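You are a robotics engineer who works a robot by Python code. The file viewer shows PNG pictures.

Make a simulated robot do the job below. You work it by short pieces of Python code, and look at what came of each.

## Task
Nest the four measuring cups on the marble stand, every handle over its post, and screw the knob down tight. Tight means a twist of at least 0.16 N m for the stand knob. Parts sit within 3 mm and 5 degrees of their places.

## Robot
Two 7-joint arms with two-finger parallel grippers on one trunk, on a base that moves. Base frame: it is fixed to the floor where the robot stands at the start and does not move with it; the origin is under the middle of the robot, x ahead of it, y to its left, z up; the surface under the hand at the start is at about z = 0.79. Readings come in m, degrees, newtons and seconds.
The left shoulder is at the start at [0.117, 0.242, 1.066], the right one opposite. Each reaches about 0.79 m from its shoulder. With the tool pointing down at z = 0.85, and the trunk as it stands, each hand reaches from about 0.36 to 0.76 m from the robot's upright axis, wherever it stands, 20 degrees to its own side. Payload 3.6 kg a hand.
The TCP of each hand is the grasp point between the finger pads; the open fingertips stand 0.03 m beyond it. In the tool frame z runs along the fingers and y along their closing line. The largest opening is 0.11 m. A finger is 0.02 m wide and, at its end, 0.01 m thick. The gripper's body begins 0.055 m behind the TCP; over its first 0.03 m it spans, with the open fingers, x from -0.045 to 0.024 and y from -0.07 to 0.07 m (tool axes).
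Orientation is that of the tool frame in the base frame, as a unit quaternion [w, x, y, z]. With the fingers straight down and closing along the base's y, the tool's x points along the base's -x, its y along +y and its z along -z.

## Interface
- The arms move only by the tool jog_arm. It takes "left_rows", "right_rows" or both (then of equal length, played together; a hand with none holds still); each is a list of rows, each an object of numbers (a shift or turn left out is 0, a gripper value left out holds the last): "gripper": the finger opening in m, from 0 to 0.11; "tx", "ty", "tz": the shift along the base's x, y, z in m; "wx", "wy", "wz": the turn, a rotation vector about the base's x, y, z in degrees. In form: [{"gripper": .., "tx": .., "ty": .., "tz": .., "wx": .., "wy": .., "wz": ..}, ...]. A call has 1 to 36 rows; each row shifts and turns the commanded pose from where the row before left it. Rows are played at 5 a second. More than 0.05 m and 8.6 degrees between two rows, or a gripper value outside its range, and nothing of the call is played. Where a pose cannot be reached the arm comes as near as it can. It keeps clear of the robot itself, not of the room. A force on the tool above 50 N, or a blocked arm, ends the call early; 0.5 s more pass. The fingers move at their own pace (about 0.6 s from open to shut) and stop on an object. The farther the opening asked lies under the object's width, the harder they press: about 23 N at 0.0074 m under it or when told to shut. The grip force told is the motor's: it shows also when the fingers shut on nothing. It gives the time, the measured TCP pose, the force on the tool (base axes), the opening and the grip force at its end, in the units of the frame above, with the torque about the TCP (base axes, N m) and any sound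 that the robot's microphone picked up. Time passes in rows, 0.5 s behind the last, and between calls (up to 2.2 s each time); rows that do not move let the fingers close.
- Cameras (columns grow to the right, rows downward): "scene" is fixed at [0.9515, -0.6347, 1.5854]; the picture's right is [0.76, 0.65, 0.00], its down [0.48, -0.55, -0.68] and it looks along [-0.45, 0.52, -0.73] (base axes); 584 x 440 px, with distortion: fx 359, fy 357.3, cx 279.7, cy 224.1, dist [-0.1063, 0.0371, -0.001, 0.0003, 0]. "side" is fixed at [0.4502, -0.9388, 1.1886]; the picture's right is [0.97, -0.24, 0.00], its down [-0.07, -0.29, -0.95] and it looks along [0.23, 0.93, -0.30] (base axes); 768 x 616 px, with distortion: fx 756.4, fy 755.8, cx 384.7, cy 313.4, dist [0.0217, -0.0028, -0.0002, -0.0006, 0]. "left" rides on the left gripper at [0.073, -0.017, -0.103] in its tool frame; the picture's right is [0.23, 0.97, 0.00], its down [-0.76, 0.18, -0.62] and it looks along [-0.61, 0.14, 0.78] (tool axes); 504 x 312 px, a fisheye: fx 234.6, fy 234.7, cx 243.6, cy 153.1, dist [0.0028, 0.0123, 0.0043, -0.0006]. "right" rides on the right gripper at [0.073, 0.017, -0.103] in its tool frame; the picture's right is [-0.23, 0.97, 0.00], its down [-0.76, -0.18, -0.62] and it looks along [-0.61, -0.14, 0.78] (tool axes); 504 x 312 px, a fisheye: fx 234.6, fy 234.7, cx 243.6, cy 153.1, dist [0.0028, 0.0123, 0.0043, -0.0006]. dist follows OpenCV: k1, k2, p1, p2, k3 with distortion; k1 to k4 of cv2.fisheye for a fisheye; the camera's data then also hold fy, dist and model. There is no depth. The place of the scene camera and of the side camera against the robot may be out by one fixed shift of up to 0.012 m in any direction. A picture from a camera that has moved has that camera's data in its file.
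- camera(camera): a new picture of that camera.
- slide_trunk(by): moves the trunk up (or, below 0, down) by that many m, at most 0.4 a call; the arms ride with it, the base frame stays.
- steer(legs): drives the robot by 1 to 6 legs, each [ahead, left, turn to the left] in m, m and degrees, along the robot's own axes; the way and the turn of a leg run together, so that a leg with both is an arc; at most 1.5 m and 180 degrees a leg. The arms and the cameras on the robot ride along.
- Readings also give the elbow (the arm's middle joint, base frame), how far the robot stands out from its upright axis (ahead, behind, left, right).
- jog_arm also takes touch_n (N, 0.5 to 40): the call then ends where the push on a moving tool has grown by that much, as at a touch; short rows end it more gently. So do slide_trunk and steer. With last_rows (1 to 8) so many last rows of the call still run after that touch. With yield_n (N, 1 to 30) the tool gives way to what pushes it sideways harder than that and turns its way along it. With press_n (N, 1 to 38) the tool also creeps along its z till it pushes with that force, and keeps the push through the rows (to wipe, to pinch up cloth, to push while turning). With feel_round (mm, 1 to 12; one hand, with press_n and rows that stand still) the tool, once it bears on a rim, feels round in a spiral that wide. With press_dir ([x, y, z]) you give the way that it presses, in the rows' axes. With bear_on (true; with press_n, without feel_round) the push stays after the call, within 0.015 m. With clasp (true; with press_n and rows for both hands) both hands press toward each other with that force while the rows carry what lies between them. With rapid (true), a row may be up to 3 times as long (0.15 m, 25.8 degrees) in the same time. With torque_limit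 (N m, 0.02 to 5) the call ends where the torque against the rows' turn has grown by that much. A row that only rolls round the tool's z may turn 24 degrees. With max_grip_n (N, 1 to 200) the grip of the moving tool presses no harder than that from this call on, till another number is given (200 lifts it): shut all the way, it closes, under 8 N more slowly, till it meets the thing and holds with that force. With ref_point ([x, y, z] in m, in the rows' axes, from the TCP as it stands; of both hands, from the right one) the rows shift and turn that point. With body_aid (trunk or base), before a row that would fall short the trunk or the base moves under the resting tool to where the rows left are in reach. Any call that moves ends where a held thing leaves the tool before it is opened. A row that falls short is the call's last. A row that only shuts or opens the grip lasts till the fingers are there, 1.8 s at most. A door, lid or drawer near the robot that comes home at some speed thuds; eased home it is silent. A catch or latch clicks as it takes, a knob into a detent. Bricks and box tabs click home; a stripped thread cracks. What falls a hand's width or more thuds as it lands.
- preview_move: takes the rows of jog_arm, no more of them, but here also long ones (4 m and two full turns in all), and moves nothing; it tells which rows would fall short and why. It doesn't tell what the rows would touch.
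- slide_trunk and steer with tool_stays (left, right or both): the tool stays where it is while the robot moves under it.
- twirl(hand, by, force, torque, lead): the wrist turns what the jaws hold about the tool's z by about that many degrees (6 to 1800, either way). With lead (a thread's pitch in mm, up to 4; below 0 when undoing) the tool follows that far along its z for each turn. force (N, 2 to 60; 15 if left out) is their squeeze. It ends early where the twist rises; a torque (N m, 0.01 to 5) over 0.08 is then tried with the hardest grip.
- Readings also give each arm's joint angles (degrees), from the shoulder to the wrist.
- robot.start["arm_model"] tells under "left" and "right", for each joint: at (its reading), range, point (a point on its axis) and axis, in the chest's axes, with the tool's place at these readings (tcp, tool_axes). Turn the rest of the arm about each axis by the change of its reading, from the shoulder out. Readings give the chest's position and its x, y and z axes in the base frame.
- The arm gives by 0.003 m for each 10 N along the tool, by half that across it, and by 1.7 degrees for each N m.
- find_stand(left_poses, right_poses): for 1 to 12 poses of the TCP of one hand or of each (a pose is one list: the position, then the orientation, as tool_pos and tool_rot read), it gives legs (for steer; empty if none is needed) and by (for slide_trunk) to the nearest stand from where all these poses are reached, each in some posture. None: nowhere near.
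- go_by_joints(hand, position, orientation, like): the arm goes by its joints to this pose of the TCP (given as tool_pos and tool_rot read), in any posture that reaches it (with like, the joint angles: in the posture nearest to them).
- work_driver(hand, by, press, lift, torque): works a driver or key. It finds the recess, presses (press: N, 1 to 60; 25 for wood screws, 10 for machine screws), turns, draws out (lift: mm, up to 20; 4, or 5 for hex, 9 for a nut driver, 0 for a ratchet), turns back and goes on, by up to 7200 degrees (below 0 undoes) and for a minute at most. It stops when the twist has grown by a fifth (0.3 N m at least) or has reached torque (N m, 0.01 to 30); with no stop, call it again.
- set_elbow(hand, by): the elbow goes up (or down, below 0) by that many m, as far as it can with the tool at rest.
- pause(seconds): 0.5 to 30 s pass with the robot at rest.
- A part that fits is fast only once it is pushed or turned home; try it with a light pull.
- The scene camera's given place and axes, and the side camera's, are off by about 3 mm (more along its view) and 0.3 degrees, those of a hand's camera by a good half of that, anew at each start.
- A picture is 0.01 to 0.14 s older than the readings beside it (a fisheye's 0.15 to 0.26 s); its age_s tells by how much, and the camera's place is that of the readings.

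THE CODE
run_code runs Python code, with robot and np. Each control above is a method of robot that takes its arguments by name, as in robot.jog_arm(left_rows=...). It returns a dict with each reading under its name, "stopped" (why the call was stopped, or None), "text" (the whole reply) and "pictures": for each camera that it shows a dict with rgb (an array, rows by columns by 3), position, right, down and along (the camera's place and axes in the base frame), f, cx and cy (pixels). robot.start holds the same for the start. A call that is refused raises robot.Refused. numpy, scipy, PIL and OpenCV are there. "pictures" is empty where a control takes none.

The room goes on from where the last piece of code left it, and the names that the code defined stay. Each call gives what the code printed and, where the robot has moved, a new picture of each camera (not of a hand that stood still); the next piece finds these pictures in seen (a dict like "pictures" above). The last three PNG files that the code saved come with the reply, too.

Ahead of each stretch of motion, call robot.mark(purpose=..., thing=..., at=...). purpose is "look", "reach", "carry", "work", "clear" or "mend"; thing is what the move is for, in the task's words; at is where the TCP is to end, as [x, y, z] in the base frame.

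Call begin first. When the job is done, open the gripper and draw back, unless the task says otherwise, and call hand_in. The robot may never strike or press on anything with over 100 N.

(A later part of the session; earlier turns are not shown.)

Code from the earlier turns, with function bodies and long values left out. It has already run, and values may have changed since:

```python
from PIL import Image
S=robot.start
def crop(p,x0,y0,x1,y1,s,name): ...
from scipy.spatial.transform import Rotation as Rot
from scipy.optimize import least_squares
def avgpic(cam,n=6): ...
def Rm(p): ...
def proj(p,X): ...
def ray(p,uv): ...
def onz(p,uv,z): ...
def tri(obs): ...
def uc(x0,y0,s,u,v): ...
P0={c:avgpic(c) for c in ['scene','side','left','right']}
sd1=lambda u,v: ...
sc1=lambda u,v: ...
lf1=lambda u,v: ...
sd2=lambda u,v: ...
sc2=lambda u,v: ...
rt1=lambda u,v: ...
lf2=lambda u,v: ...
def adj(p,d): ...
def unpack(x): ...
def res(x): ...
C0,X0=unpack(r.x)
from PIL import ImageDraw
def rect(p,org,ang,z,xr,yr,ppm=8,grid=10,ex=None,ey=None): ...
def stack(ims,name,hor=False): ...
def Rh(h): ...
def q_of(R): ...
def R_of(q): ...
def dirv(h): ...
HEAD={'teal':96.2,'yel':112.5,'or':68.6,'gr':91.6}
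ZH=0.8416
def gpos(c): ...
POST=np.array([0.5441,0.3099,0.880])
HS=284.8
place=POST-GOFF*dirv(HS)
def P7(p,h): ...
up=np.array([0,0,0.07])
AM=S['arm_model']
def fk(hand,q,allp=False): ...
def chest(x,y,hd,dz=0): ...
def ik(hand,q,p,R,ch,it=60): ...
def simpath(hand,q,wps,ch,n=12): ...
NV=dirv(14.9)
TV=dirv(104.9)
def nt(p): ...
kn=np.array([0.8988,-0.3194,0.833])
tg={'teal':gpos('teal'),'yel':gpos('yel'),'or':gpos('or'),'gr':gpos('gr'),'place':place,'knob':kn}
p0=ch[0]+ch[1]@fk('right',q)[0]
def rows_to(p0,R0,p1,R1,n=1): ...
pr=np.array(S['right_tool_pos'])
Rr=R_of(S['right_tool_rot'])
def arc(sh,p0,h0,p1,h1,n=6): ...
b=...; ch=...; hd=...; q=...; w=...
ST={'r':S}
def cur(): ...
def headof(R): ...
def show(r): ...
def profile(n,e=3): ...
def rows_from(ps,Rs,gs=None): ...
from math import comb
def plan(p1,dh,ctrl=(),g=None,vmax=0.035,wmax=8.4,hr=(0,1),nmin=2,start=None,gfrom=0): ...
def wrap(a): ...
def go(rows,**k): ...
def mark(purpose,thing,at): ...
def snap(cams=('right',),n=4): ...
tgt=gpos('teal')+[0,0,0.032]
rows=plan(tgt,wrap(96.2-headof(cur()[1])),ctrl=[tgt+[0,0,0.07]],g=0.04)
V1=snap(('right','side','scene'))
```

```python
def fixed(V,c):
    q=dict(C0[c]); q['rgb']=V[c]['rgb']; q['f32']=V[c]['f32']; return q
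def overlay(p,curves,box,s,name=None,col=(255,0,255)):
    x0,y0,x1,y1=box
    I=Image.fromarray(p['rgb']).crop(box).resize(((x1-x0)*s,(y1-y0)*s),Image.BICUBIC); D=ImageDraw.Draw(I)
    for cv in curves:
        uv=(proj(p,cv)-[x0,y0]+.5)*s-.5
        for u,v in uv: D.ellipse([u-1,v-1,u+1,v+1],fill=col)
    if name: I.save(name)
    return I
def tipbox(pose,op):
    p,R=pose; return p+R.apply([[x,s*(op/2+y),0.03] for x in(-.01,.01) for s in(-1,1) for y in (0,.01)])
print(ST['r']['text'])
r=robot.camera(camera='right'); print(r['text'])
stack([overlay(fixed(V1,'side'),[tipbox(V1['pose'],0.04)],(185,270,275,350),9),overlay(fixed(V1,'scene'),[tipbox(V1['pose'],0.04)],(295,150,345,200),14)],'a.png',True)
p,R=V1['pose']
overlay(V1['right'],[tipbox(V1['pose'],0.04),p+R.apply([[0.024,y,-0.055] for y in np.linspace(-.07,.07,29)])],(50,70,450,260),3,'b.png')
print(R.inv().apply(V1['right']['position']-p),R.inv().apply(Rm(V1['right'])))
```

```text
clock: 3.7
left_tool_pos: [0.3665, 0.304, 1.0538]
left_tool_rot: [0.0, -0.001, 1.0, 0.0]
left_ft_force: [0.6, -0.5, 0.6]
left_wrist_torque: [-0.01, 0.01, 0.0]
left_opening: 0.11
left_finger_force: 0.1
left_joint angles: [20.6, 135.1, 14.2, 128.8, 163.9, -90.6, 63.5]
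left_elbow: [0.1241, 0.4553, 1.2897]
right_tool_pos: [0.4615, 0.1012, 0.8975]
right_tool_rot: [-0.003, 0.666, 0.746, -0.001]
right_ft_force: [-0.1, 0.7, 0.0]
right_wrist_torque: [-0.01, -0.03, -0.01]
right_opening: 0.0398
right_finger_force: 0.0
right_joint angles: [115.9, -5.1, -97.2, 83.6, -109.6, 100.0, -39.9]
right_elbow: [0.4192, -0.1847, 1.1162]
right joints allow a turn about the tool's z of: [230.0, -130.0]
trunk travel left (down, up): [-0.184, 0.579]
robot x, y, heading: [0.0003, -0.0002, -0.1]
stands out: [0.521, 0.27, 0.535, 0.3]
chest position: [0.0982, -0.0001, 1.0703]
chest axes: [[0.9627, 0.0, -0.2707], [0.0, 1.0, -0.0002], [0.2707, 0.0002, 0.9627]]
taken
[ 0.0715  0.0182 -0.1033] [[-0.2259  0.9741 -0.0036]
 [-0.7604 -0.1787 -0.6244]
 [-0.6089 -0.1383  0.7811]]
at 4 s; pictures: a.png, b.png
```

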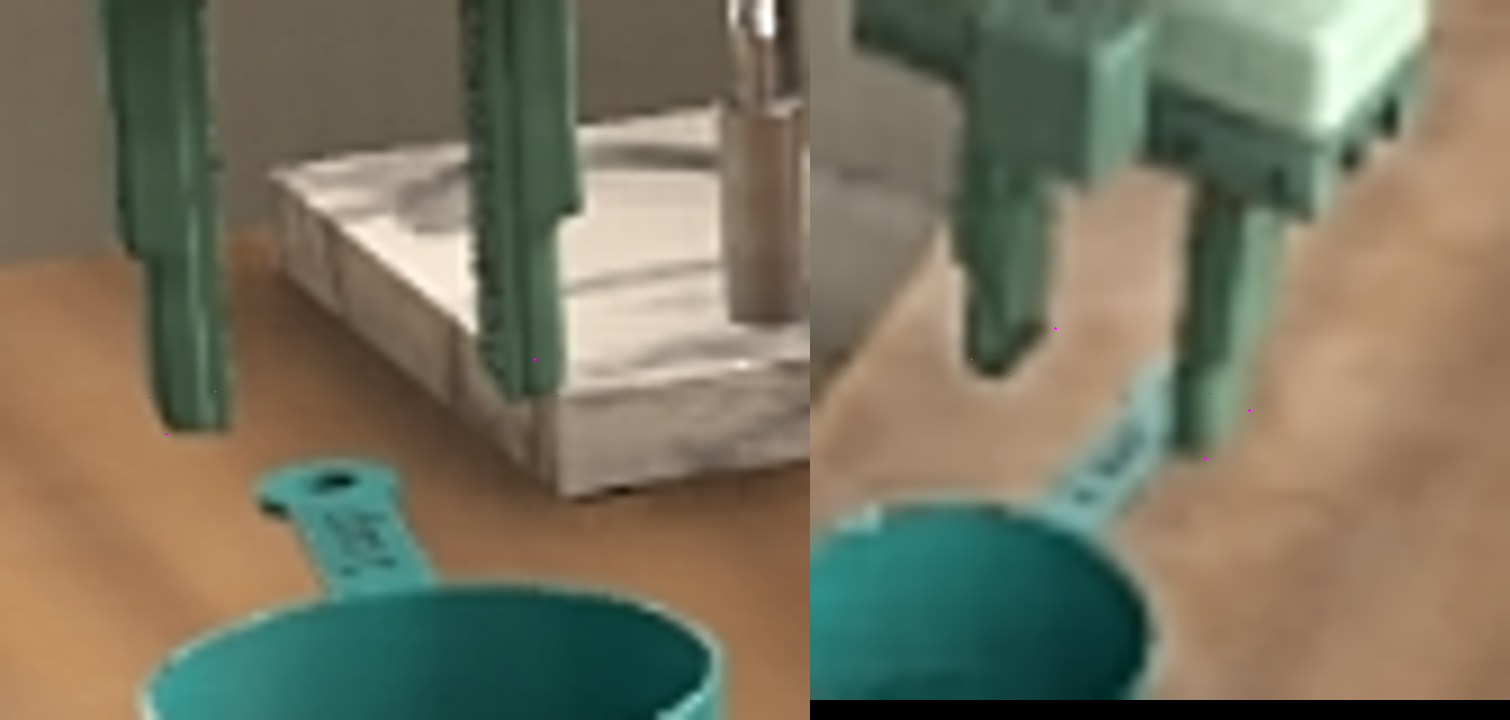

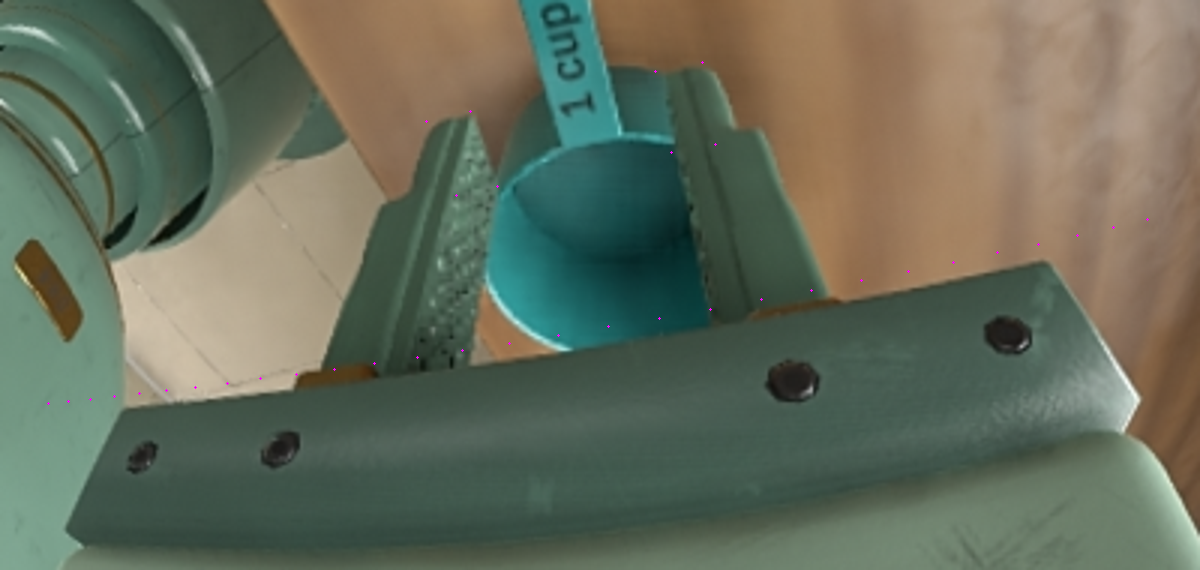

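```python
print(ST['r']['pictures'].keys())
def camtool(pic,pose):
    p,R=pose; return R.inv().apply(pic['position']-p),R.inv().apply(Rm(pic))
print(camtool(S['pictures']['right'],(np.array(S['right_tool_pos']),R_of(S['right_tool_rot']))))
print(P0['right']['position'],V1['right']['position'],seen['right']['position'])
if 'right' in ST['r']['pictures']: print(camtool(ST['r']['pictures']['right'],cur()))
r=robot.pause(seconds=0.5); show(r)
pic=robot.camera(camera='right')['pictures']['right']; print(pic['position'],camtool(pic,cur()))
t,Rt=fk('right',r['right_joint angles']); ca=np.array(r['chest axes']).T; print(np.array(r['chest position'])+ca@t,(ca@Rt)[:,2],headof(Rot.from_matrix(ca@Rt)))
```

```text
dict_keys([])
(array([ 0.0713,  0.0153, -0.1032]), array([[-0.2265,  0.974 ,  0.0007],
       [-0.7626, -0.1769, -0.6222],
       [-0.6059, -0.1415,  0.7828]]))
[ 0.3389 -0.0184  1.1473] [0.4721 0.174  1.0009] [0.4721 0.174  1.0009]
t 4.2 stop None p [0.4616 0.1012 0.8976] h 96.49 zax [-0.0058  0.0025 -1.    ] F [-0.8, 0.1, 0.7] T [0.02, 0.03, -0.01] open 0.0398 0.1 q [115.9, -5.1, -97.2, 83.6, -109.6, 100.0, -39.9]
    {'left_mean force': [-0.22, -0.29, 0.2], 'right_mean force': [-0.05, -0.18, -0.17]}
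[0.4722 0.1739 1.0009] (array([ 0.0714,  0.0182, -0.1032]), array([[-0.2261,  0.9741, -0.0036],
       [-0.7604, -0.1787, -0.6244],
       [-0.6089, -0.1384,  0.7811]]))
[0.4621 0.1    0.8977] [-0.0016  0.0016 -1.0001] 96.48675322645424
at 4 s; pictures: scene, side
```

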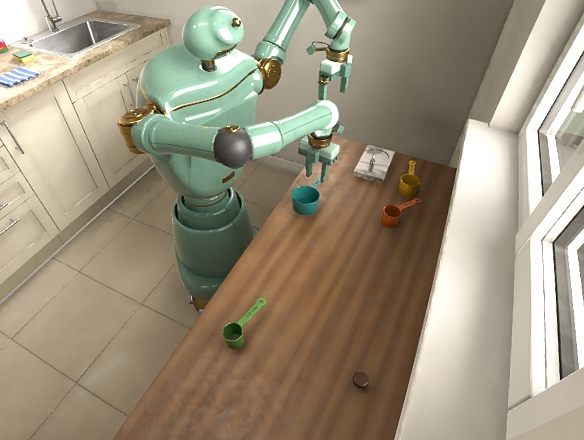

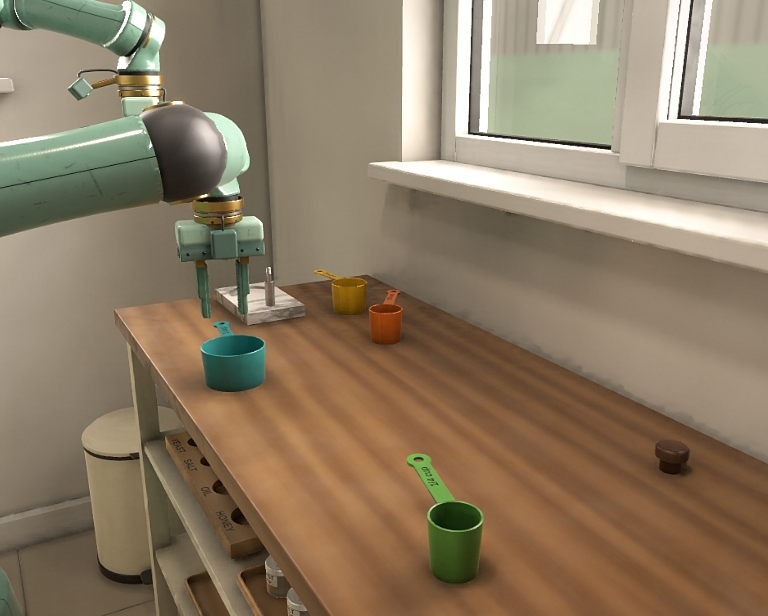

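```python
from scipy.ndimage import map_coordinates, gaussian_filter1d
DW=np.array([0.0017,-0.0014,0.0])
def hand(V):
    q=dict(V['right']); q['position']=q['position']-DW; return q
def edges(p,W,Nw,rng=2.5):
    uv=proj(p,W); tz=np.cross([0,0,1.],Nw) if Nw.ndim==2 else Nw[1]; N=Nw if Nw.ndim==2 else Nw[0]
    t=proj(p,W+1e-4*tz)-uv; t/=np.linalg.norm(t,axis=1)[:,None]; n=np.c_[t[:,1],-t[:,0]]
    n*=np.sign(((proj(p,W+1e-4*N)-uv)*n).sum(1))[:,None]
    s=np.arange(-rng-1,rng+1.01,0.1); Q=uv[:,None,:]+s[None,:,None]*n[:,None,:]
    pr=np.stack([map_coordinates(p['f32'][...,c],[Q[...,1],Q[...,0]],order=3,mode='nearest') for c in range(3)],-1)
    g=np.linalg.norm(gaussian_filter1d(pr,4,axis=1,order=1),axis=2); g[:,:10]=0; g[:,-10:]=0
    k=g.argmax(1); return uv+s[k][:,None]*n,n,g.max(1)*10
def hmodel(x,z,lmin=-0.045):
    cx,cy,h,Re,rh,w=x; ex=dirv(h); ey=dirv(h+90); c=np.array([cx,cy,z]); W=[];N=[]
    for a in np.arange(-120,121,6): d=dirv(h+a); W.append(c+Re*d); N.append(d)
    for a in np.arange(-90,91,10): d=dirv(h+a); W.append(c+rh*d); N.append(d)
    for l in np.arange(lmin,-0.012,0.001):
        for s in(-1,1): W.append(c+l*ex+s*w*ey); N.append(s*ey)
    return np.array(W),np.array(N)
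def fitmodel(p,fn,x,rngs=(5,2.5,1.5),scale=None,thr=6):
    x=np.array(x,float)
    for rng in rngs:
        W,N=fn(x); e,n,g=edges(p,W,N,rng); ok=g>thr
        r=least_squares(lambda x:((proj(p,fn(x)[0])-e)*n).sum(1)[ok],x,loss='soft_l1',f_scale=0.2,x_scale='jac'); x=r.x
    return x,float(np.median(abs(r.fun))),int(ok.sum())
def fithandle(p,c,h,z,lmin=-0.045,rngs=(5,2.5,1.5)):
    return fitmodel(p,lambda x:hmodel(x,z,lmin),[c[0],c[1],h,0.012,0.0048,0.008],rngs)
np.set_printoptions(precision=5)
x,e,n=fithandle(hand(V1),X0['teal_hole']+[-.0017,.0034,0],96.2,ZH); print(x,e,n)
print(fithandle(hand({'right':P0['right']}),X0['teal_hole']+[-.0017,.0014,0],96.2,ZH,rngs=(2,1.5)))
Ht=x
```

```text
[ 0.45536  0.14153 97.13622  0.01153  0.00459  0.00809] 0.1030762143659481 126
(array([ 0.45488,  0.13936, 97.11805,  0.01139,  0.00468,  0.00784]), 0.10478662339840863, 126)
at 4 s; pictures: none, as the robot has not moved
```

```python
g=np.r_[Ht[:2],0]-0.039*dirv(Ht[2]); g[2]=ZH+0.03-0.009
mark('reach','1 cup measuring cup (teal), its handle',g)
rows=plan(g,wrap(Ht[2]-headof(cur()[1])),vmax=0.012,g=0.03)+[dict(gripper=0.0)]
go(rows,max_grip_n=15)
V2=snap(('right','side','scene'))
for z in [0.8396,0.8416,0.8436]:
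    print(z,fithandle(hand(V1),Ht,Ht[2],z,lmin=-0.026),fithandle(hand(V2),Ht,Ht[2],z,lmin=-0.026))
overlay(fixed(V2,'side'),[tipbox(V2['pose'],0.016)],(185,290,275,395),9,'a.png')
crop(V2['right'],150,20,350,200,5,'b.png')
```

```text
t 6.6 stop None p [0.46   0.1023 0.8631] h 96.81 zax [ 0.00432 -0.00116 -0.99999] F [-0.5, 0.5, 0.6] T [0.04, 0.04, -0.02] open 0.0151 13.5 q [112.4, -5.7, -99.5, 84.1, -111.9, 96.7, -37.4]
    {"right joints allow a turn about the tool's z of": [230.0, -130.0]}
0.8396 (array([ 0.45518,  0.14112, 96.93272,  0.01166,  0.00463,  0.00827]), 0.10690704855996652, 88) (array([ 0.45366,  0.14224, 97.00757,  0.01163,  0.0047 ,  0.00827]), 0.10554085353850268, 88)
0.8416 (array([ 0.45537,  0.14154, 96.93954,  0.01153,  0.00458,  0.00816]), 0.10706169606596569, 88) (array([ 0.45386,  0.14279, 97.01497,  0.01145,  0.00463,  0.00814]), 0.1074561505561456, 88)
0.8436 (array([ 0.45557,  0.14196, 96.89313,  0.01138,  0.00453,  0.00805]), 0.11125040333137581, 88) (array([ 0.45406,  0.14335, 96.99514,  0.01127,  0.00456,  0.00801]), 0.11006933367937666, 88)
at 7 s; pictures: scene, right, side, a.png, b.png
```

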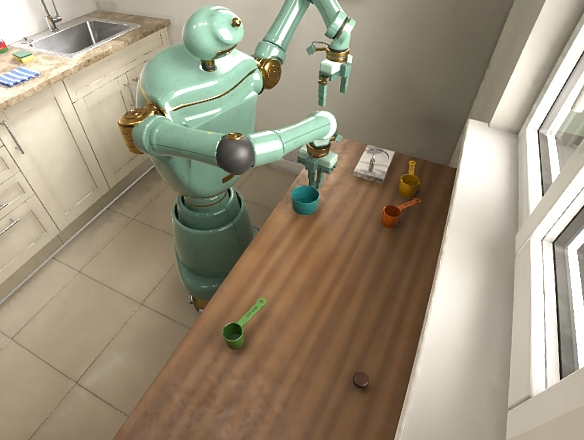

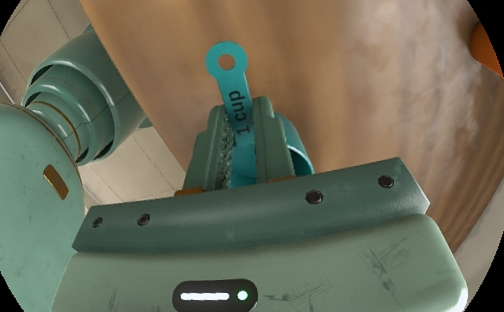

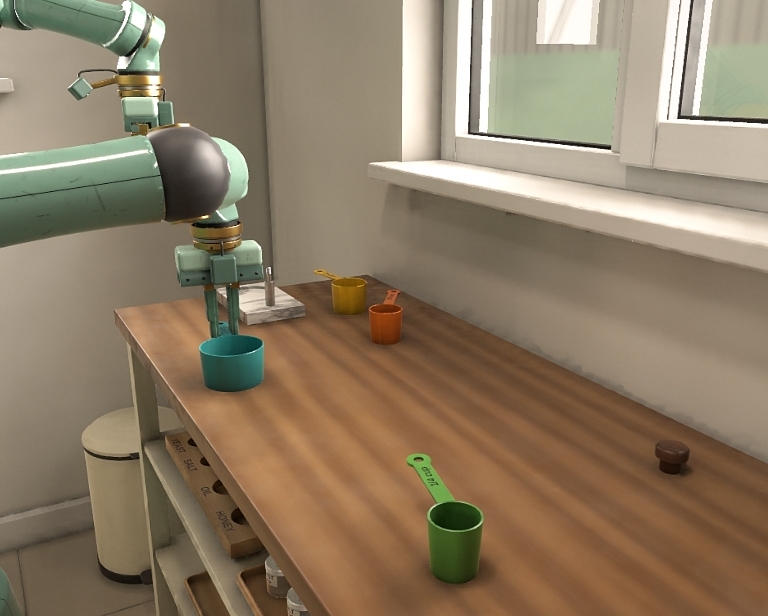

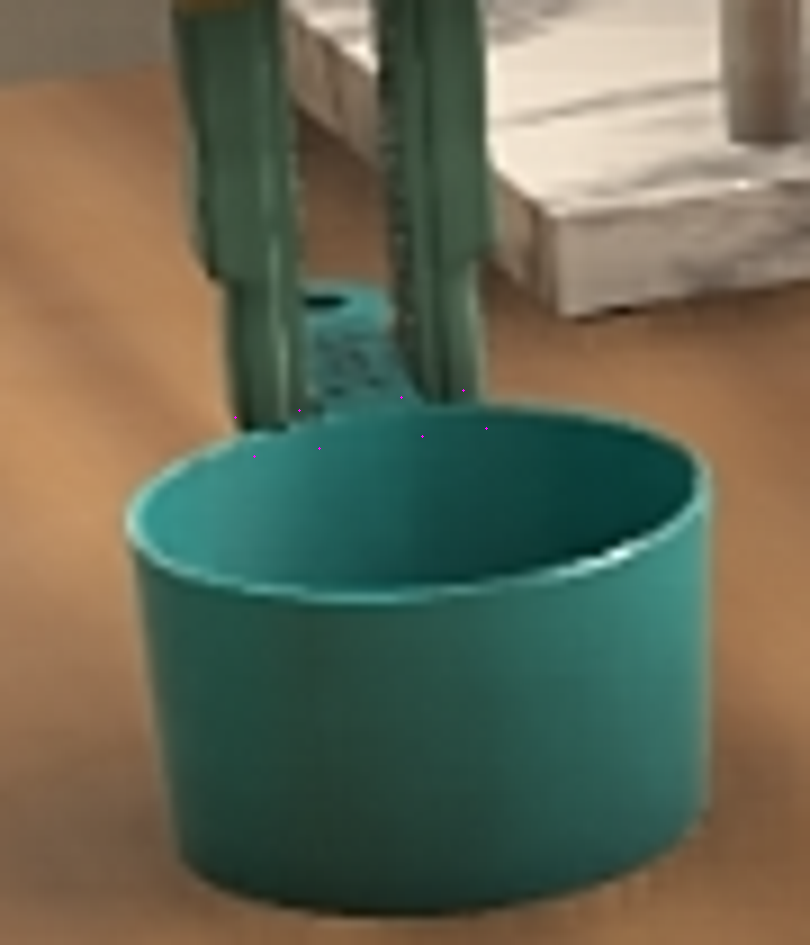

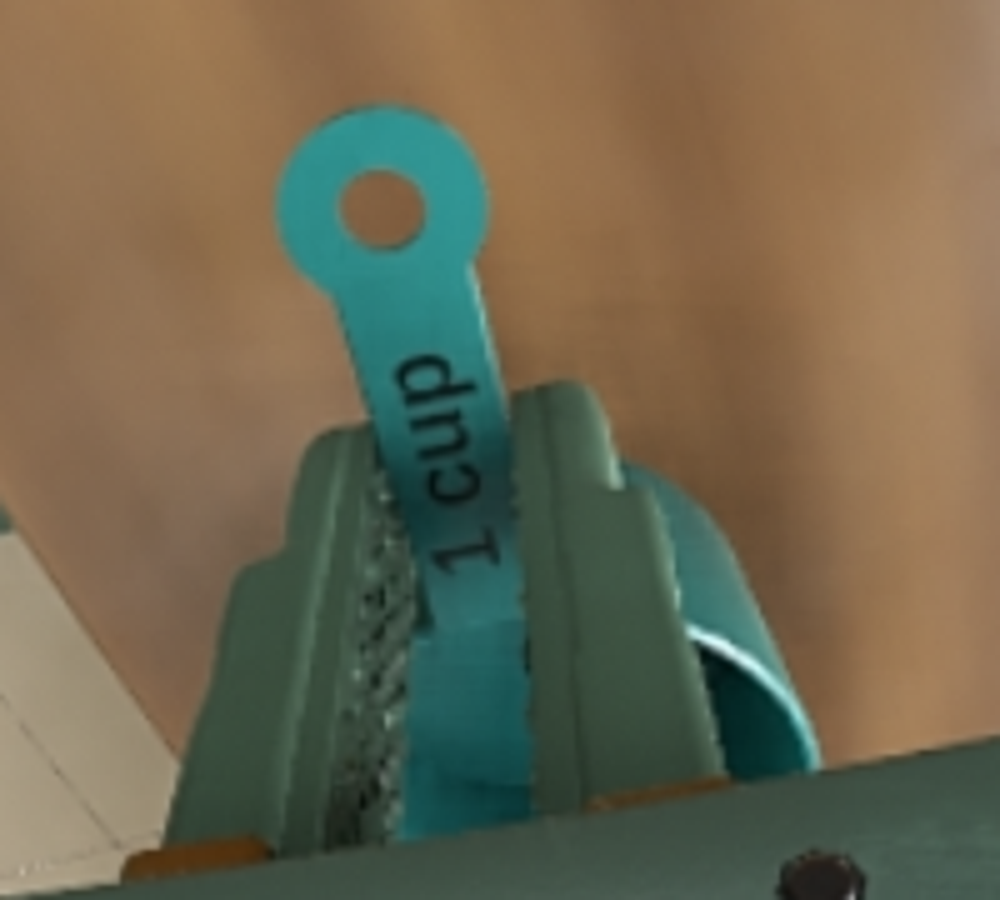

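```python
def fkw(r=None):
    r=r or ST['r']; t,Rt=fk('right',r['right_joint angles']); ca=np.array(r['chest axes']).T; return np.array(r['chest position'])+ca@t,Rot.from_matrix(ca@Rt)
p,R=fkw(); print('fk',p,R.as_matrix()[:,2],headof(R),'target',g)
print(camtool(V2['right'],V2['pose'])); print(camtool(hand(V2),V2['pose'])[0],camtool(hand(V1),V1['pose'])[0])
print(camtool(V2['right'],(p,R)))
pic=robot.camera(camera='right')['pictures']['right']; print(pic['position'],V2['right']['position'],pic['along'],V2['right']['along'])
x,_,_=fithandle(hand(V2),Ht,Ht[2],ZH,lmin=-0.026); p,R=V2['pose']; print(R.inv().apply(np.r_[x[:2],ZH]-p))
lift=np.array([0.475,0.16,0.965])
rows=plan(lift,-45,ctrl=[cur()[0]+[0,0,0.08]],hr=(0.2,1),vmax=0.025)
print(len(rows),robot.preview_move(right_rows=rows)['text'])
```

```text
fk [0.45963 0.10177 0.86364] [ 0.00615  0.00004 -0.99998] 96.71279738532249 target [0.4602  0.10283 0.8626 ]
(array([ 0.07233,  0.01734, -0.10325]), array([[-0.22728,  0.97383, -0.00242],
       [-0.76195, -0.17938, -0.6223 ],
       [-0.60645, -0.13959,  0.78278]]))
[ 0.07393  0.01582 -0.10326] [ 0.07304  0.01666 -0.10326]
(array([ 0.07295,  0.01785, -0.10261]), array([[-0.22564,  0.97421, -0.00074],
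       [-0.76164, -0.17688, -0.62339],
       [-0.60744, -0.1401 ,  0.78191]]))
[0.4682 0.1763 0.9663] [0.4682 0.1763 0.9663] [-0.0633 -0.6196 -0.7823] [-0.0633 -0.6196 -0.7823]
[ 0.04097 -0.00139  0.02143]
10 every row is in reach
at 7 s; pictures: scene, side
```

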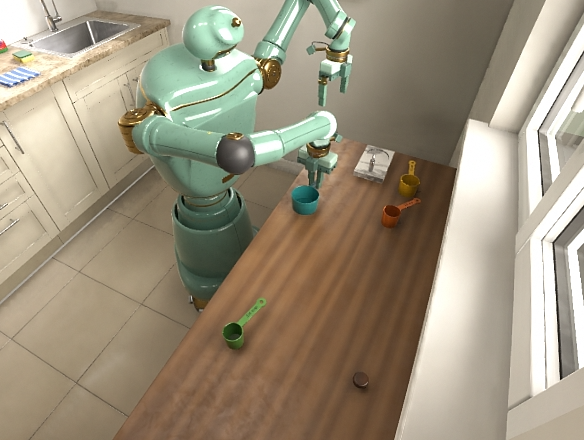

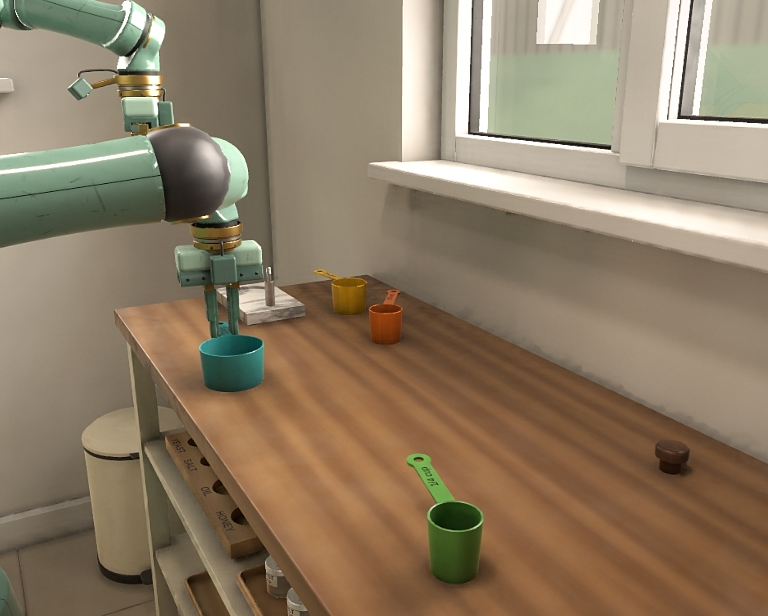

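```python
DW=np.zeros(3)
MP=np.array([0.0724,0.0172,-0.1032])
MR=Rot.from_matrix([camtool(S['pictures']['right'],(np.array(S['right_tool_pos']),R_of(S['right_tool_rot'])))[1].T,camtool(V1['right'],V1['pose'])[1].T,camtool(V2['right'],V2['pose'])[1].T]).mean()
def toolfromcam(pic):
    R=Rot.from_matrix(Rm(pic).T)*MR.inv(); return pic['position']-R.apply(MP),R
def est(pic=None):
    pic=pic or robot.camera(camera='right')['pictures']['right']
    a=[cur(),toolfromcam(pic),fkw()]
    return 0.35*a[0][0]+0.45*a[1][0]+0.2*a[2][0],Rot.from_matrix([k[1].as_matrix() for k in a]).mean([.35,.45,.2])
mark('carry','1 cup measuring cup (teal)',place)
rows=plan(lift,-45,ctrl=[cur()[0]+[0,0,0.08]],hr=(0.2,1),vmax=0.025,start=est())
go(rows)
V3=snap(('right',))
def camat(pic,pose):
    p,R=pose; q=dict(pic); q['position']=p+R.apply(MP); M=(R*MR).as_matrix()
    q['right'],q['down'],q['along']=M[:,0],M[:,1],M[:,2]; return q
LOC=(np.zeros(3),Rh(0))
def inhand(V,zt,x0=(0.039,0),lmin=-0.024):
    return fithandle(camat(V['right'],LOC),x0,0,-zt,lmin=lmin)
print(inhand(V2,0.0214)); a=inhand(V3,0.0214); print(a)
if ST['r']['right_opening']>0.0135 and ST['r']['stopped'] is None and a[1]<0.2:
    b=0.095*NV-0.085*TV; th=np.radians(52)
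    Vm=np.array([[np.sin(th),-(1-np.cos(th))],[1-np.cos(th),np.sin(th)]])/th; al=np.linalg.solve(Vm,b[:2]); print(b,al)
    r=robot.steer(legs=[[float(al[0]),float(al[1]),52.0]],tool_stays='right'); show(r); print(r['text'])
```

```text
t 8.9 stop None p [0.4747 0.1609 0.965 ] h 51.80 zax [ 0.00087 -0.0018  -1.     ] F [-0.6, 0.3, -1.3] T [0.05, 0.03, 0.01] open 0.0151 13.3 q [121.1, -18.0, -92.0, 61.6, -110.1, 111.1, -8.4]
    {"right joints allow a turn about the tool's z of": [190.0, -160.0]}
(array([0.03936, 0.00007, 0.10113, 0.01145, 0.00463, 0.00813]), 0.11172809145201829, 84)
(array([ 0.03943, -0.     ,  0.27243,  0.01165,  0.00458,  0.00808]), 0.18714889857977773, 84)
[ 0.11366 -0.05771  0.     ] [ 0.07956 -0.10528]
t 16.6 stop None p [0.476  0.1587 0.965 ] h 51.34 zax [ 0.0018   0.00087 -1.     ] F [-0.5, 0.5, -0.1] T [0.01, -0.01, -0.01] open 0.0151 13.5 q [117.7, 43.4, -83.6, 130.4, -113.1, 117.2, 49.2]
clock: 16.6
left_tool_pos: [0.102, 0.4176, 1.0539]
left_tool_rot: [0.0, -0.436, 0.9, 0.001]
left_ft_force: [-0.9, -0.1, -0.4]
left_wrist_torque: [0.0, 0.01, -0.04]
left_opening: 0.11
left_finger_force: 0.0
left_joint angles: [20.7, 135.1, 14.2, 128.8, 163.9, -90.6, 63.5]
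left_elbow: [-0.1664, 0.3248, 1.2932]
right_tool_pos: [0.476, 0.1587, 0.965]
right_tool_rot: [0.0, 0.901, 0.433, 0.001]
right_ft_force: [-0.5, 0.5, -0.1]
right_wrist_torque: [0.01, -0.01, -0.01]
right_opening: 0.0151
right_finger_force: 13.5
right_joint angles: [117.7, 43.4, -83.6, 130.4, -113.1, 117.2, 49.2]
right_elbow: [0.6793, -0.0445, 1.1228]
trunk travel left (down, up): [-0.184, 0.579]
robot x, y, heading: [0.1158, -0.0558, 51.6]
stands out: [0.495, 0.322, 0.535, 0.499]
chest position: [0.174, 0.0184, 1.0707]
chest axes: [[0.5971, 0.7551, -0.2707], [-0.7844, 0.6202, -0.0003], [0.1677, 0.2125, 0.9627]]
at 17 s; pictures: scene, right, left, side
```

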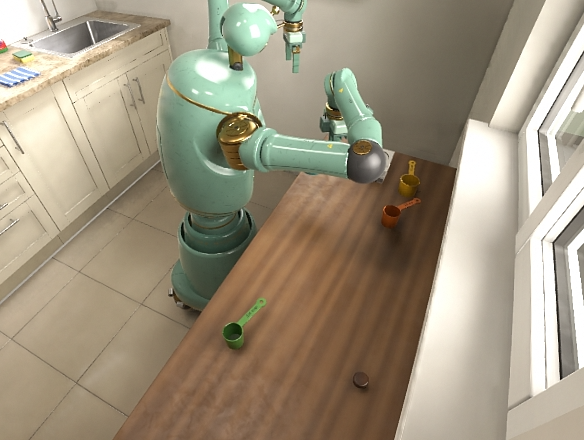

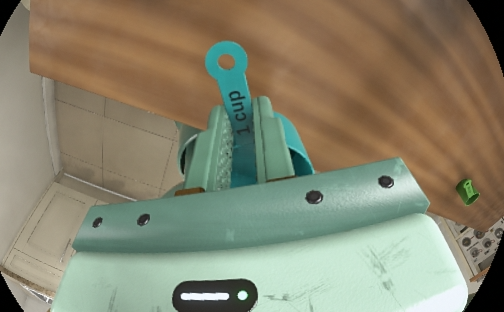

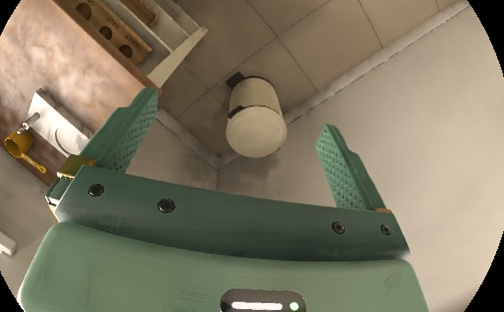

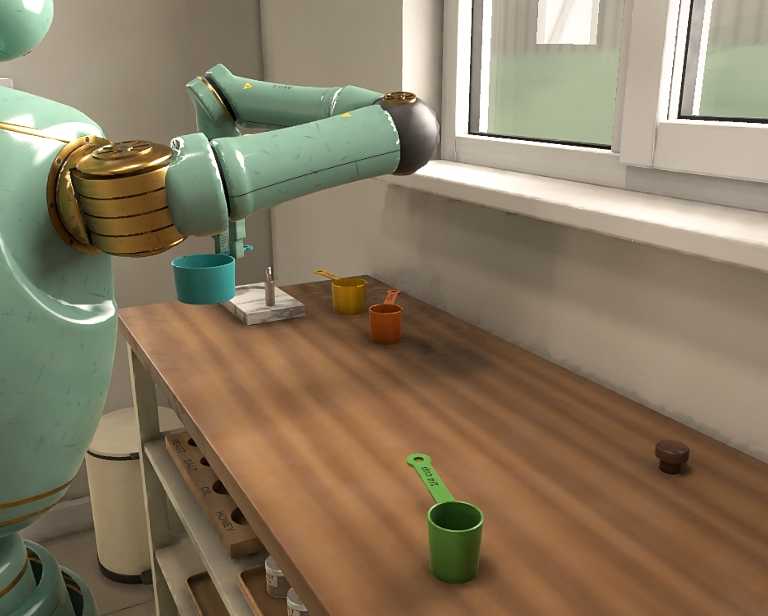

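```python
def poses_of(rows,start):
    p,R=start; out=[]
    for r in rows:
        p=p+np.array([r.get('tx',0),r.get('ty',0),r.get('tz',0)]); R=Rot.from_rotvec(np.radians([r.get('wx',0),r.get('wy',0),r.get('wz',0)]))*R; out.append((p,R))
    return out
def cupclear(rows,start,off,zt,rad):
    m=[]
    for p,R in poses_of(rows,start):
        c=p+R.apply([off-0.0985,0,zt+0.048]); m.append((max(np.linalg.norm((c-POST)[:2])-rad-0.008,c[2]-0.881),max(np.linalg.norm((p-POST)[:2])-0.025,p[2]-0.03-0.881)))
    return np.min(m,0)
V=snap(); a=inhand(V,0.0214); print(a); off=a[0][0]
hov=POST-off*dirv(HS); hov[2]=0.914
e0=est()
rows=plan(hov,wrap(HS-headof(e0[1])),ctrl=[hov+[-0.01,-0.01,0.06],hov+[0,0,0.04]],hr=(0,0.92),start=e0)
print(len(rows),wrap(HS-headof(e0[1])),cupclear(rows,e0,off,0.0214,0.043)); pv=robot.preview_move(right_rows=rows)['text']; print(pv)
if pv.startswith('every') and cupclear(rows,e0,off,0.0214,0.043).min()>0.008:
    go(rows); V4=snap(('right','side','scene')); print(est(V4['right'])[0],hov)
    crop(V4['right'],130,0,330,160,6,'a.png'); crop(V4['side'],205,215,315,335,8,'b.png')
```

```text
(array([0.03947, 0.00007, 0.68486, 0.01163, 0.00453, 0.00801]), 0.17207141458491126, 84)
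20 -126.54022498947984 [0.0275  0.01425]
every row is in reach
t 20.8 stop None p [0.5351 0.3475 0.9117] h -75.30 zax [-0.00158  0.00122 -1.     ] F [-0.2, -0.6, 0.9] T [-0.05, 0.0, -0.04] open 0.0151 14.4 q [103.4, 19.4, -79.5, 82.3, -136.2, 123.1, 146.7]
    {"right joints allow a turn about the tool's z of": [40.0, -330.0]}
[0.536   0.34707 0.91287] [0.53402 0.34806 0.914  ]
at 21 s; pictures: scene, right, side, a.png, b.png
```

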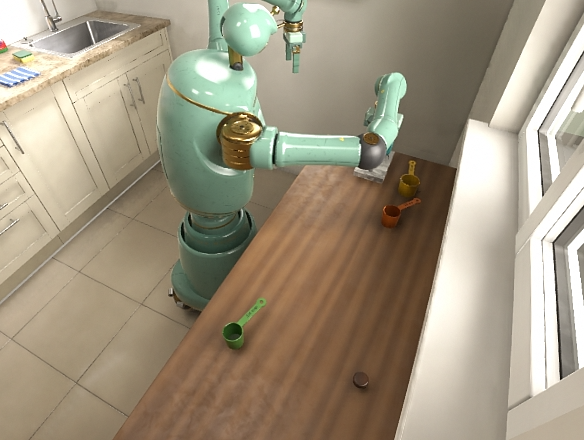

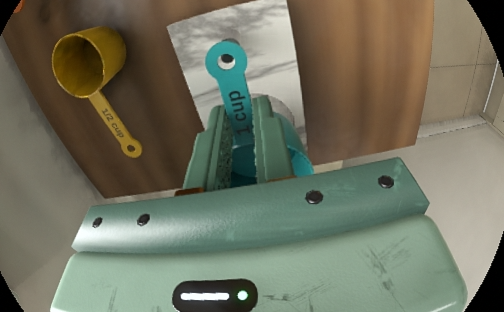

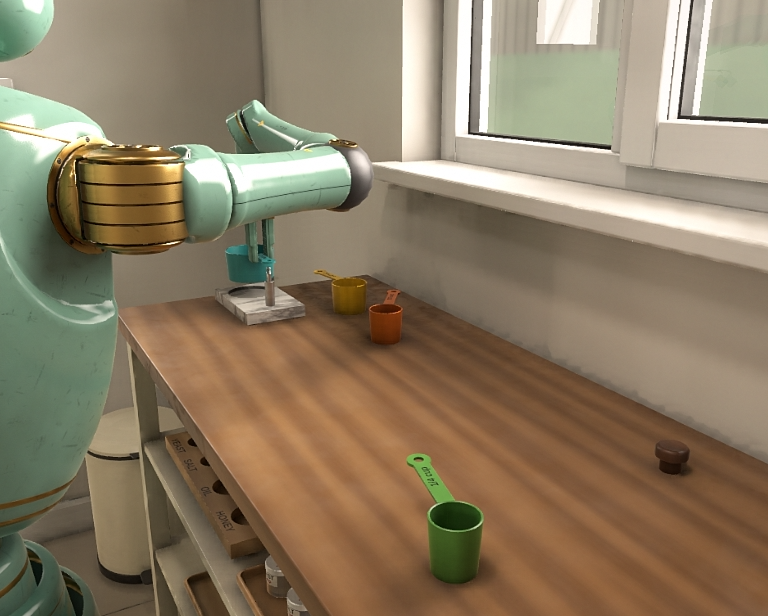

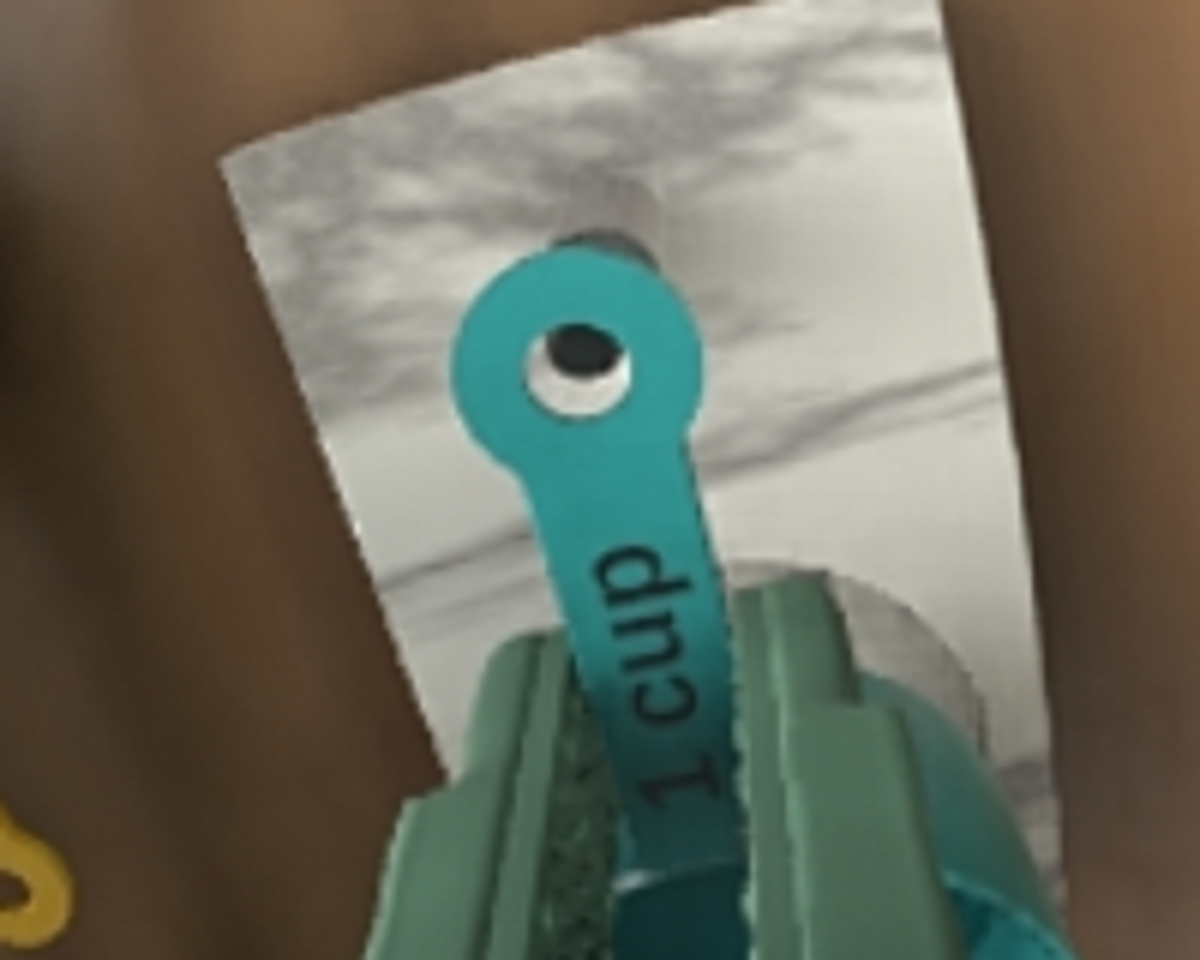

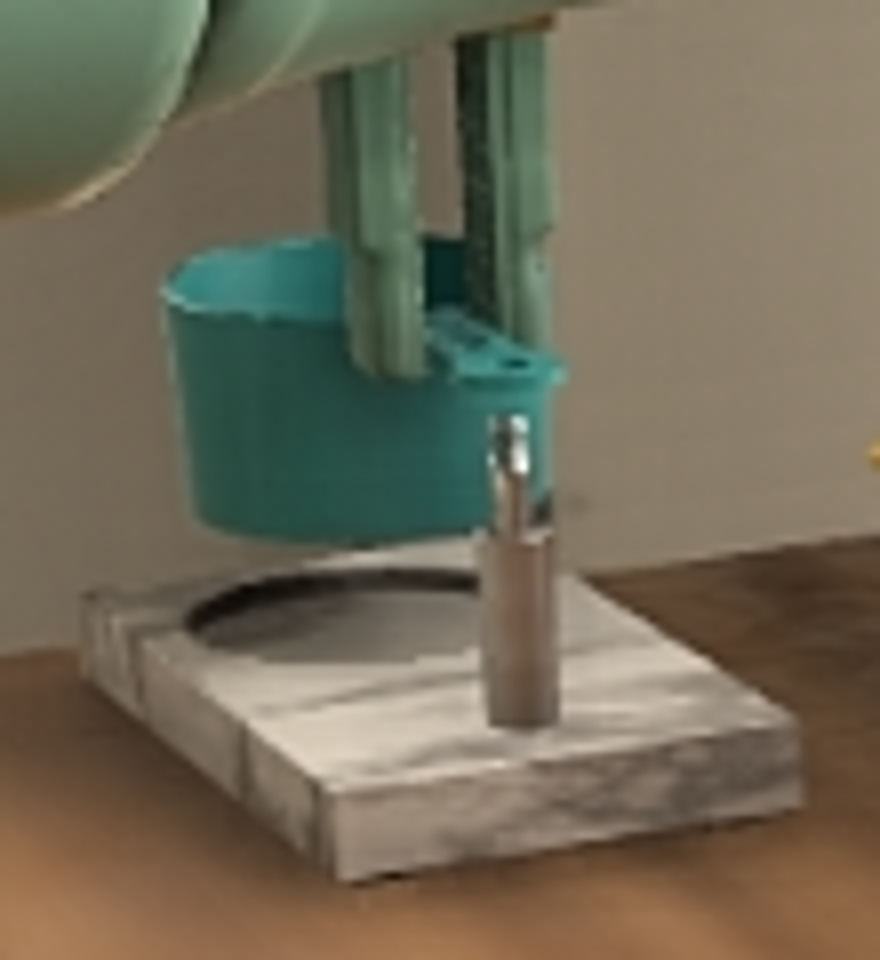

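```python
def smodel(x,z,l1=0.035):
    cx,cy,h,w=x; ex=dirv(h); ey=dirv(h+90); c=np.array([cx,cy,z]); W=[];N=[]
    for l in np.arange(-l1,0.02,0.002):
        for s in(-1,1):
            if s==-1 and l>0.012: continue
            W.append(c+l*ex+s*w*ey); N.append(s*ey)
    for l in np.arange(-0.01,0.047,0.002): W.append(c+0.027*ex+l*ey); N.append(ex)
    return np.array(W),np.array(N)
def circ(c,r,z,a0=0,a1=360,da=10):
    N=np.array([dirv(a) for a in np.arange(a0,a1+.1,da)]); return np.array([c[0],c[1],z])+r*N,N
E=est(V4['right']); pc=camat(V4['right'],E)
xs=fitmodel(pc,lambda x:smodel(x,0.813),[POST[0],POST[1],HS,0.0518]); print('stand',xs)
zh=E[0][2]-0.0214
xh=fithandle(pc,POST,HS,zh,lmin=-0.024); print('hole',xh,zh)
pt0=onz(pc,uc(130,0,6,584,339),0.880)
xp=fitmodel(pc,lambda x:circ(x,x[2],0.880,HS+90,HS+270),[pt0[0],pt0[1],0.004],rngs=(1.5,1)); print('post',xp)
ps0=onz(pc,uc(130,0,6,599,291),0.855); print(ps0)
print('shoulder',fitmodel(pc,lambda x:circ(x,0.0075,0.855,HS-70,HS+20,5),[ps0[0],ps0[1]],rngs=(1,1),thr=3))
sd=fixed(V4,'side')
a=overlay(pc,[smodel(xs[0],0.813)[0],hmodel(xh[0],zh,-.024)[0],circ(xp[0],xp[0][2],0.88)[0],circ(xp[0],0.0075,0.855)[0],circ(xp[0],0.0075,0.813)[0],circ(xp[0][:3]-0.0985*dirv(xs[0][2]),0.041,0.813,da=4)[0]],(160,0,320,150),7,'a.png')
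overlay(sd,[circ(POST,0.004,0.88,da=30)[0],circ(POST,0.0075,0.855,da=30)[0],circ(POST+np.r_[xh[0][:2]-xp[0][:2],0],0.0115,zh)[0],circ(POST+np.r_[xh[0][:2]-xp[0][:2],0]-0.0985*dirv(xh[0][2]),0.043,zh)[0]],(220,235,290,295),16,'b.png')
print('yellow',fithandle(pc,X0['yel_hole'],112.5,ZH))
```

```text
stand (array([  0.5465 ,   0.31029, 285.04265,   0.05122]), 0.10044171705238694, 81)
hole (array([  0.54614,   0.30895, 285.12926,   0.01148,   0.00451,   0.00794]), 0.18466748310431774, 84) 0.8914669284465163
post (array([0.54619, 0.30958, 0.00365]), 0.17240109026596667, 19)
[0.54602 0.30993 0.855  ]
shoulder (array([0.54601, 0.31004]), 0.09743926148637105, 19)
yellow (array([  0.64749,   0.40738, 110.99627,   0.01227,   0.00467,   0.00885]), 0.17366375652181829, 126)
at 21 s; pictures: a.png, b.png
```

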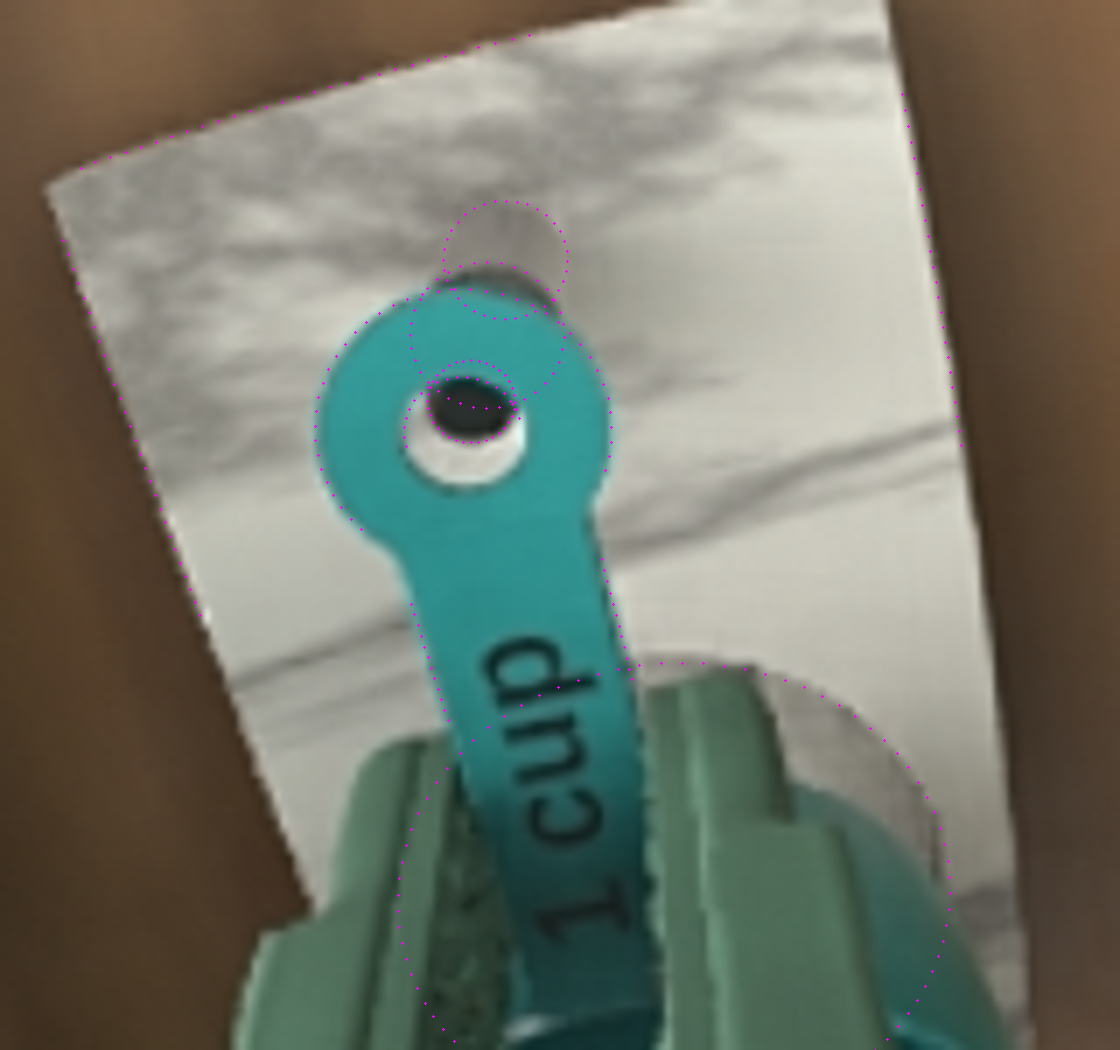

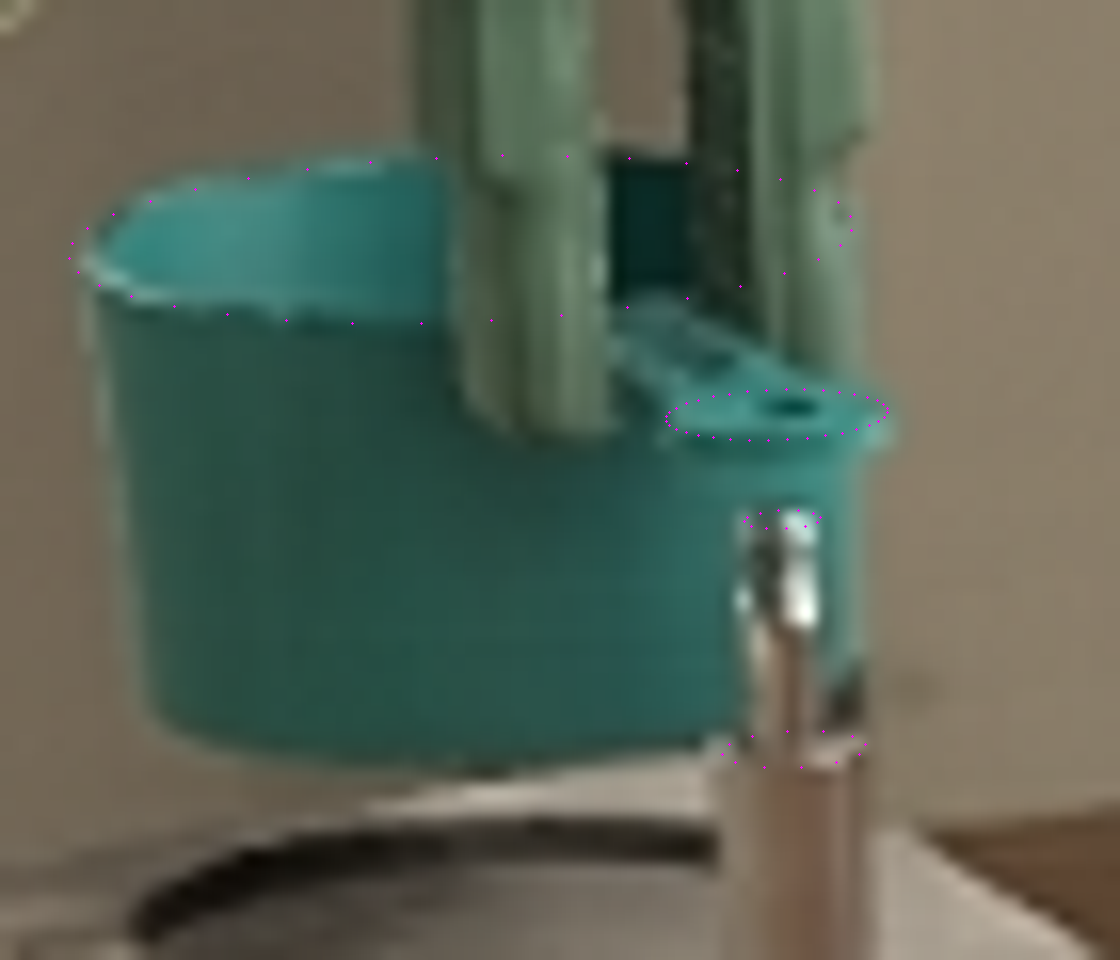

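```python
def lin(d,n,wz=0,g=None):
    s=np.diff(profile(n,2)); rows=[dict(tx=float(d[0]*a),ty=float(d[1]*a),tz=float(d[2]*a),wz=float(wz*a)) for a in s]
    if g is not None:
        for r in rows: r['gripper']=g
    return rows
HS=285.0
PH=np.array([0.5461,0.3098,0.880])
def check(zt,name='a.png',lmin=-0.024,off=0.039):
    V=snap(('right','side')); E=est(V['right']); pc=camat(V['right'],E); zh=E[0][2]-zt
    xs=fitmodel(pc,lambda x:smodel(x,0.813),[PH[0],PH[1],HS,0.0512])
    h0=E[0]+E[1].apply([off,0,zt]); zh=h0[2]
    xh=fithandle(pc,h0,headof(E[1])%360,zh,lmin=lmin,rngs=(3,2,1.5))
    p0=xs[0][:2]+[-0.0004,-0.0005]
    xp=fitmodel(pc,lambda x:circ(x,0.0038,0.880,HS+100,HS+250),p0,rngs=(1,1))
    print('tool',E[0],E[1].as_matrix()[:,2],'zh',zh); print('stand',xs); print('hole',xh); print('post',xp)
    print('post-hole mm: by stand',(p0-xh[0][:2])*1e3,'by top',(xp[0][:2]-xh[0][:2])*1e3,'dh',xs[0][2]-xh[0][2],xs[0][2]-headof(E[1])%360)
    a=overlay(pc,[smodel(xs[0],0.813)[0],hmodel(xh[0],zh,lmin)[0],circ(xp[0],0.0038,0.88,da=20)[0]],(185,15,275,125),9)
    b=overlay(fixed(V,'side'),[],(215,230,305,330),9)
    stack([a,b],name,True); return V
go(lin([0,0.0007,-0.007],3))
V5=check(0.0214,off=0.0394)
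```

```text
t 21.7 stop None p [0.5341 0.3499 0.9064] h -75.30 zax [-0.00158  0.00122 -1.     ] F [0.4, 0.1, -0.7] T [-0.05, -0.01, -0.02] open 0.0151 13.8 q [102.6, 19.1, -79.6, 82.1, -136.6, 122.3, 146.9]
    {"right joints allow a turn about the tool's z of": [40.0, -330.0]}
tool [0.53506 0.34871 0.90625] [ 0.00013  0.00304 -1.     ] zh 0.8847404845475445
stand (array([  0.54449,   0.3107 , 285.10878,   0.05138]), 0.1186714294342121, 81)
hole (array([  0.54525,   0.31063, 285.08891,   0.01152,   0.00453,   0.00794]), 0.18709372360545728, 84)
post (array([0.54457, 0.31015]), 0.0955819537405633, 16)
post-hole mm: by stand [-1.1665  -0.43525] by top [-0.68268 -0.47713] dh 0.019871464278992335 0.3385569597785434
at 22 s; pictures: scene, right, side, a.png
```

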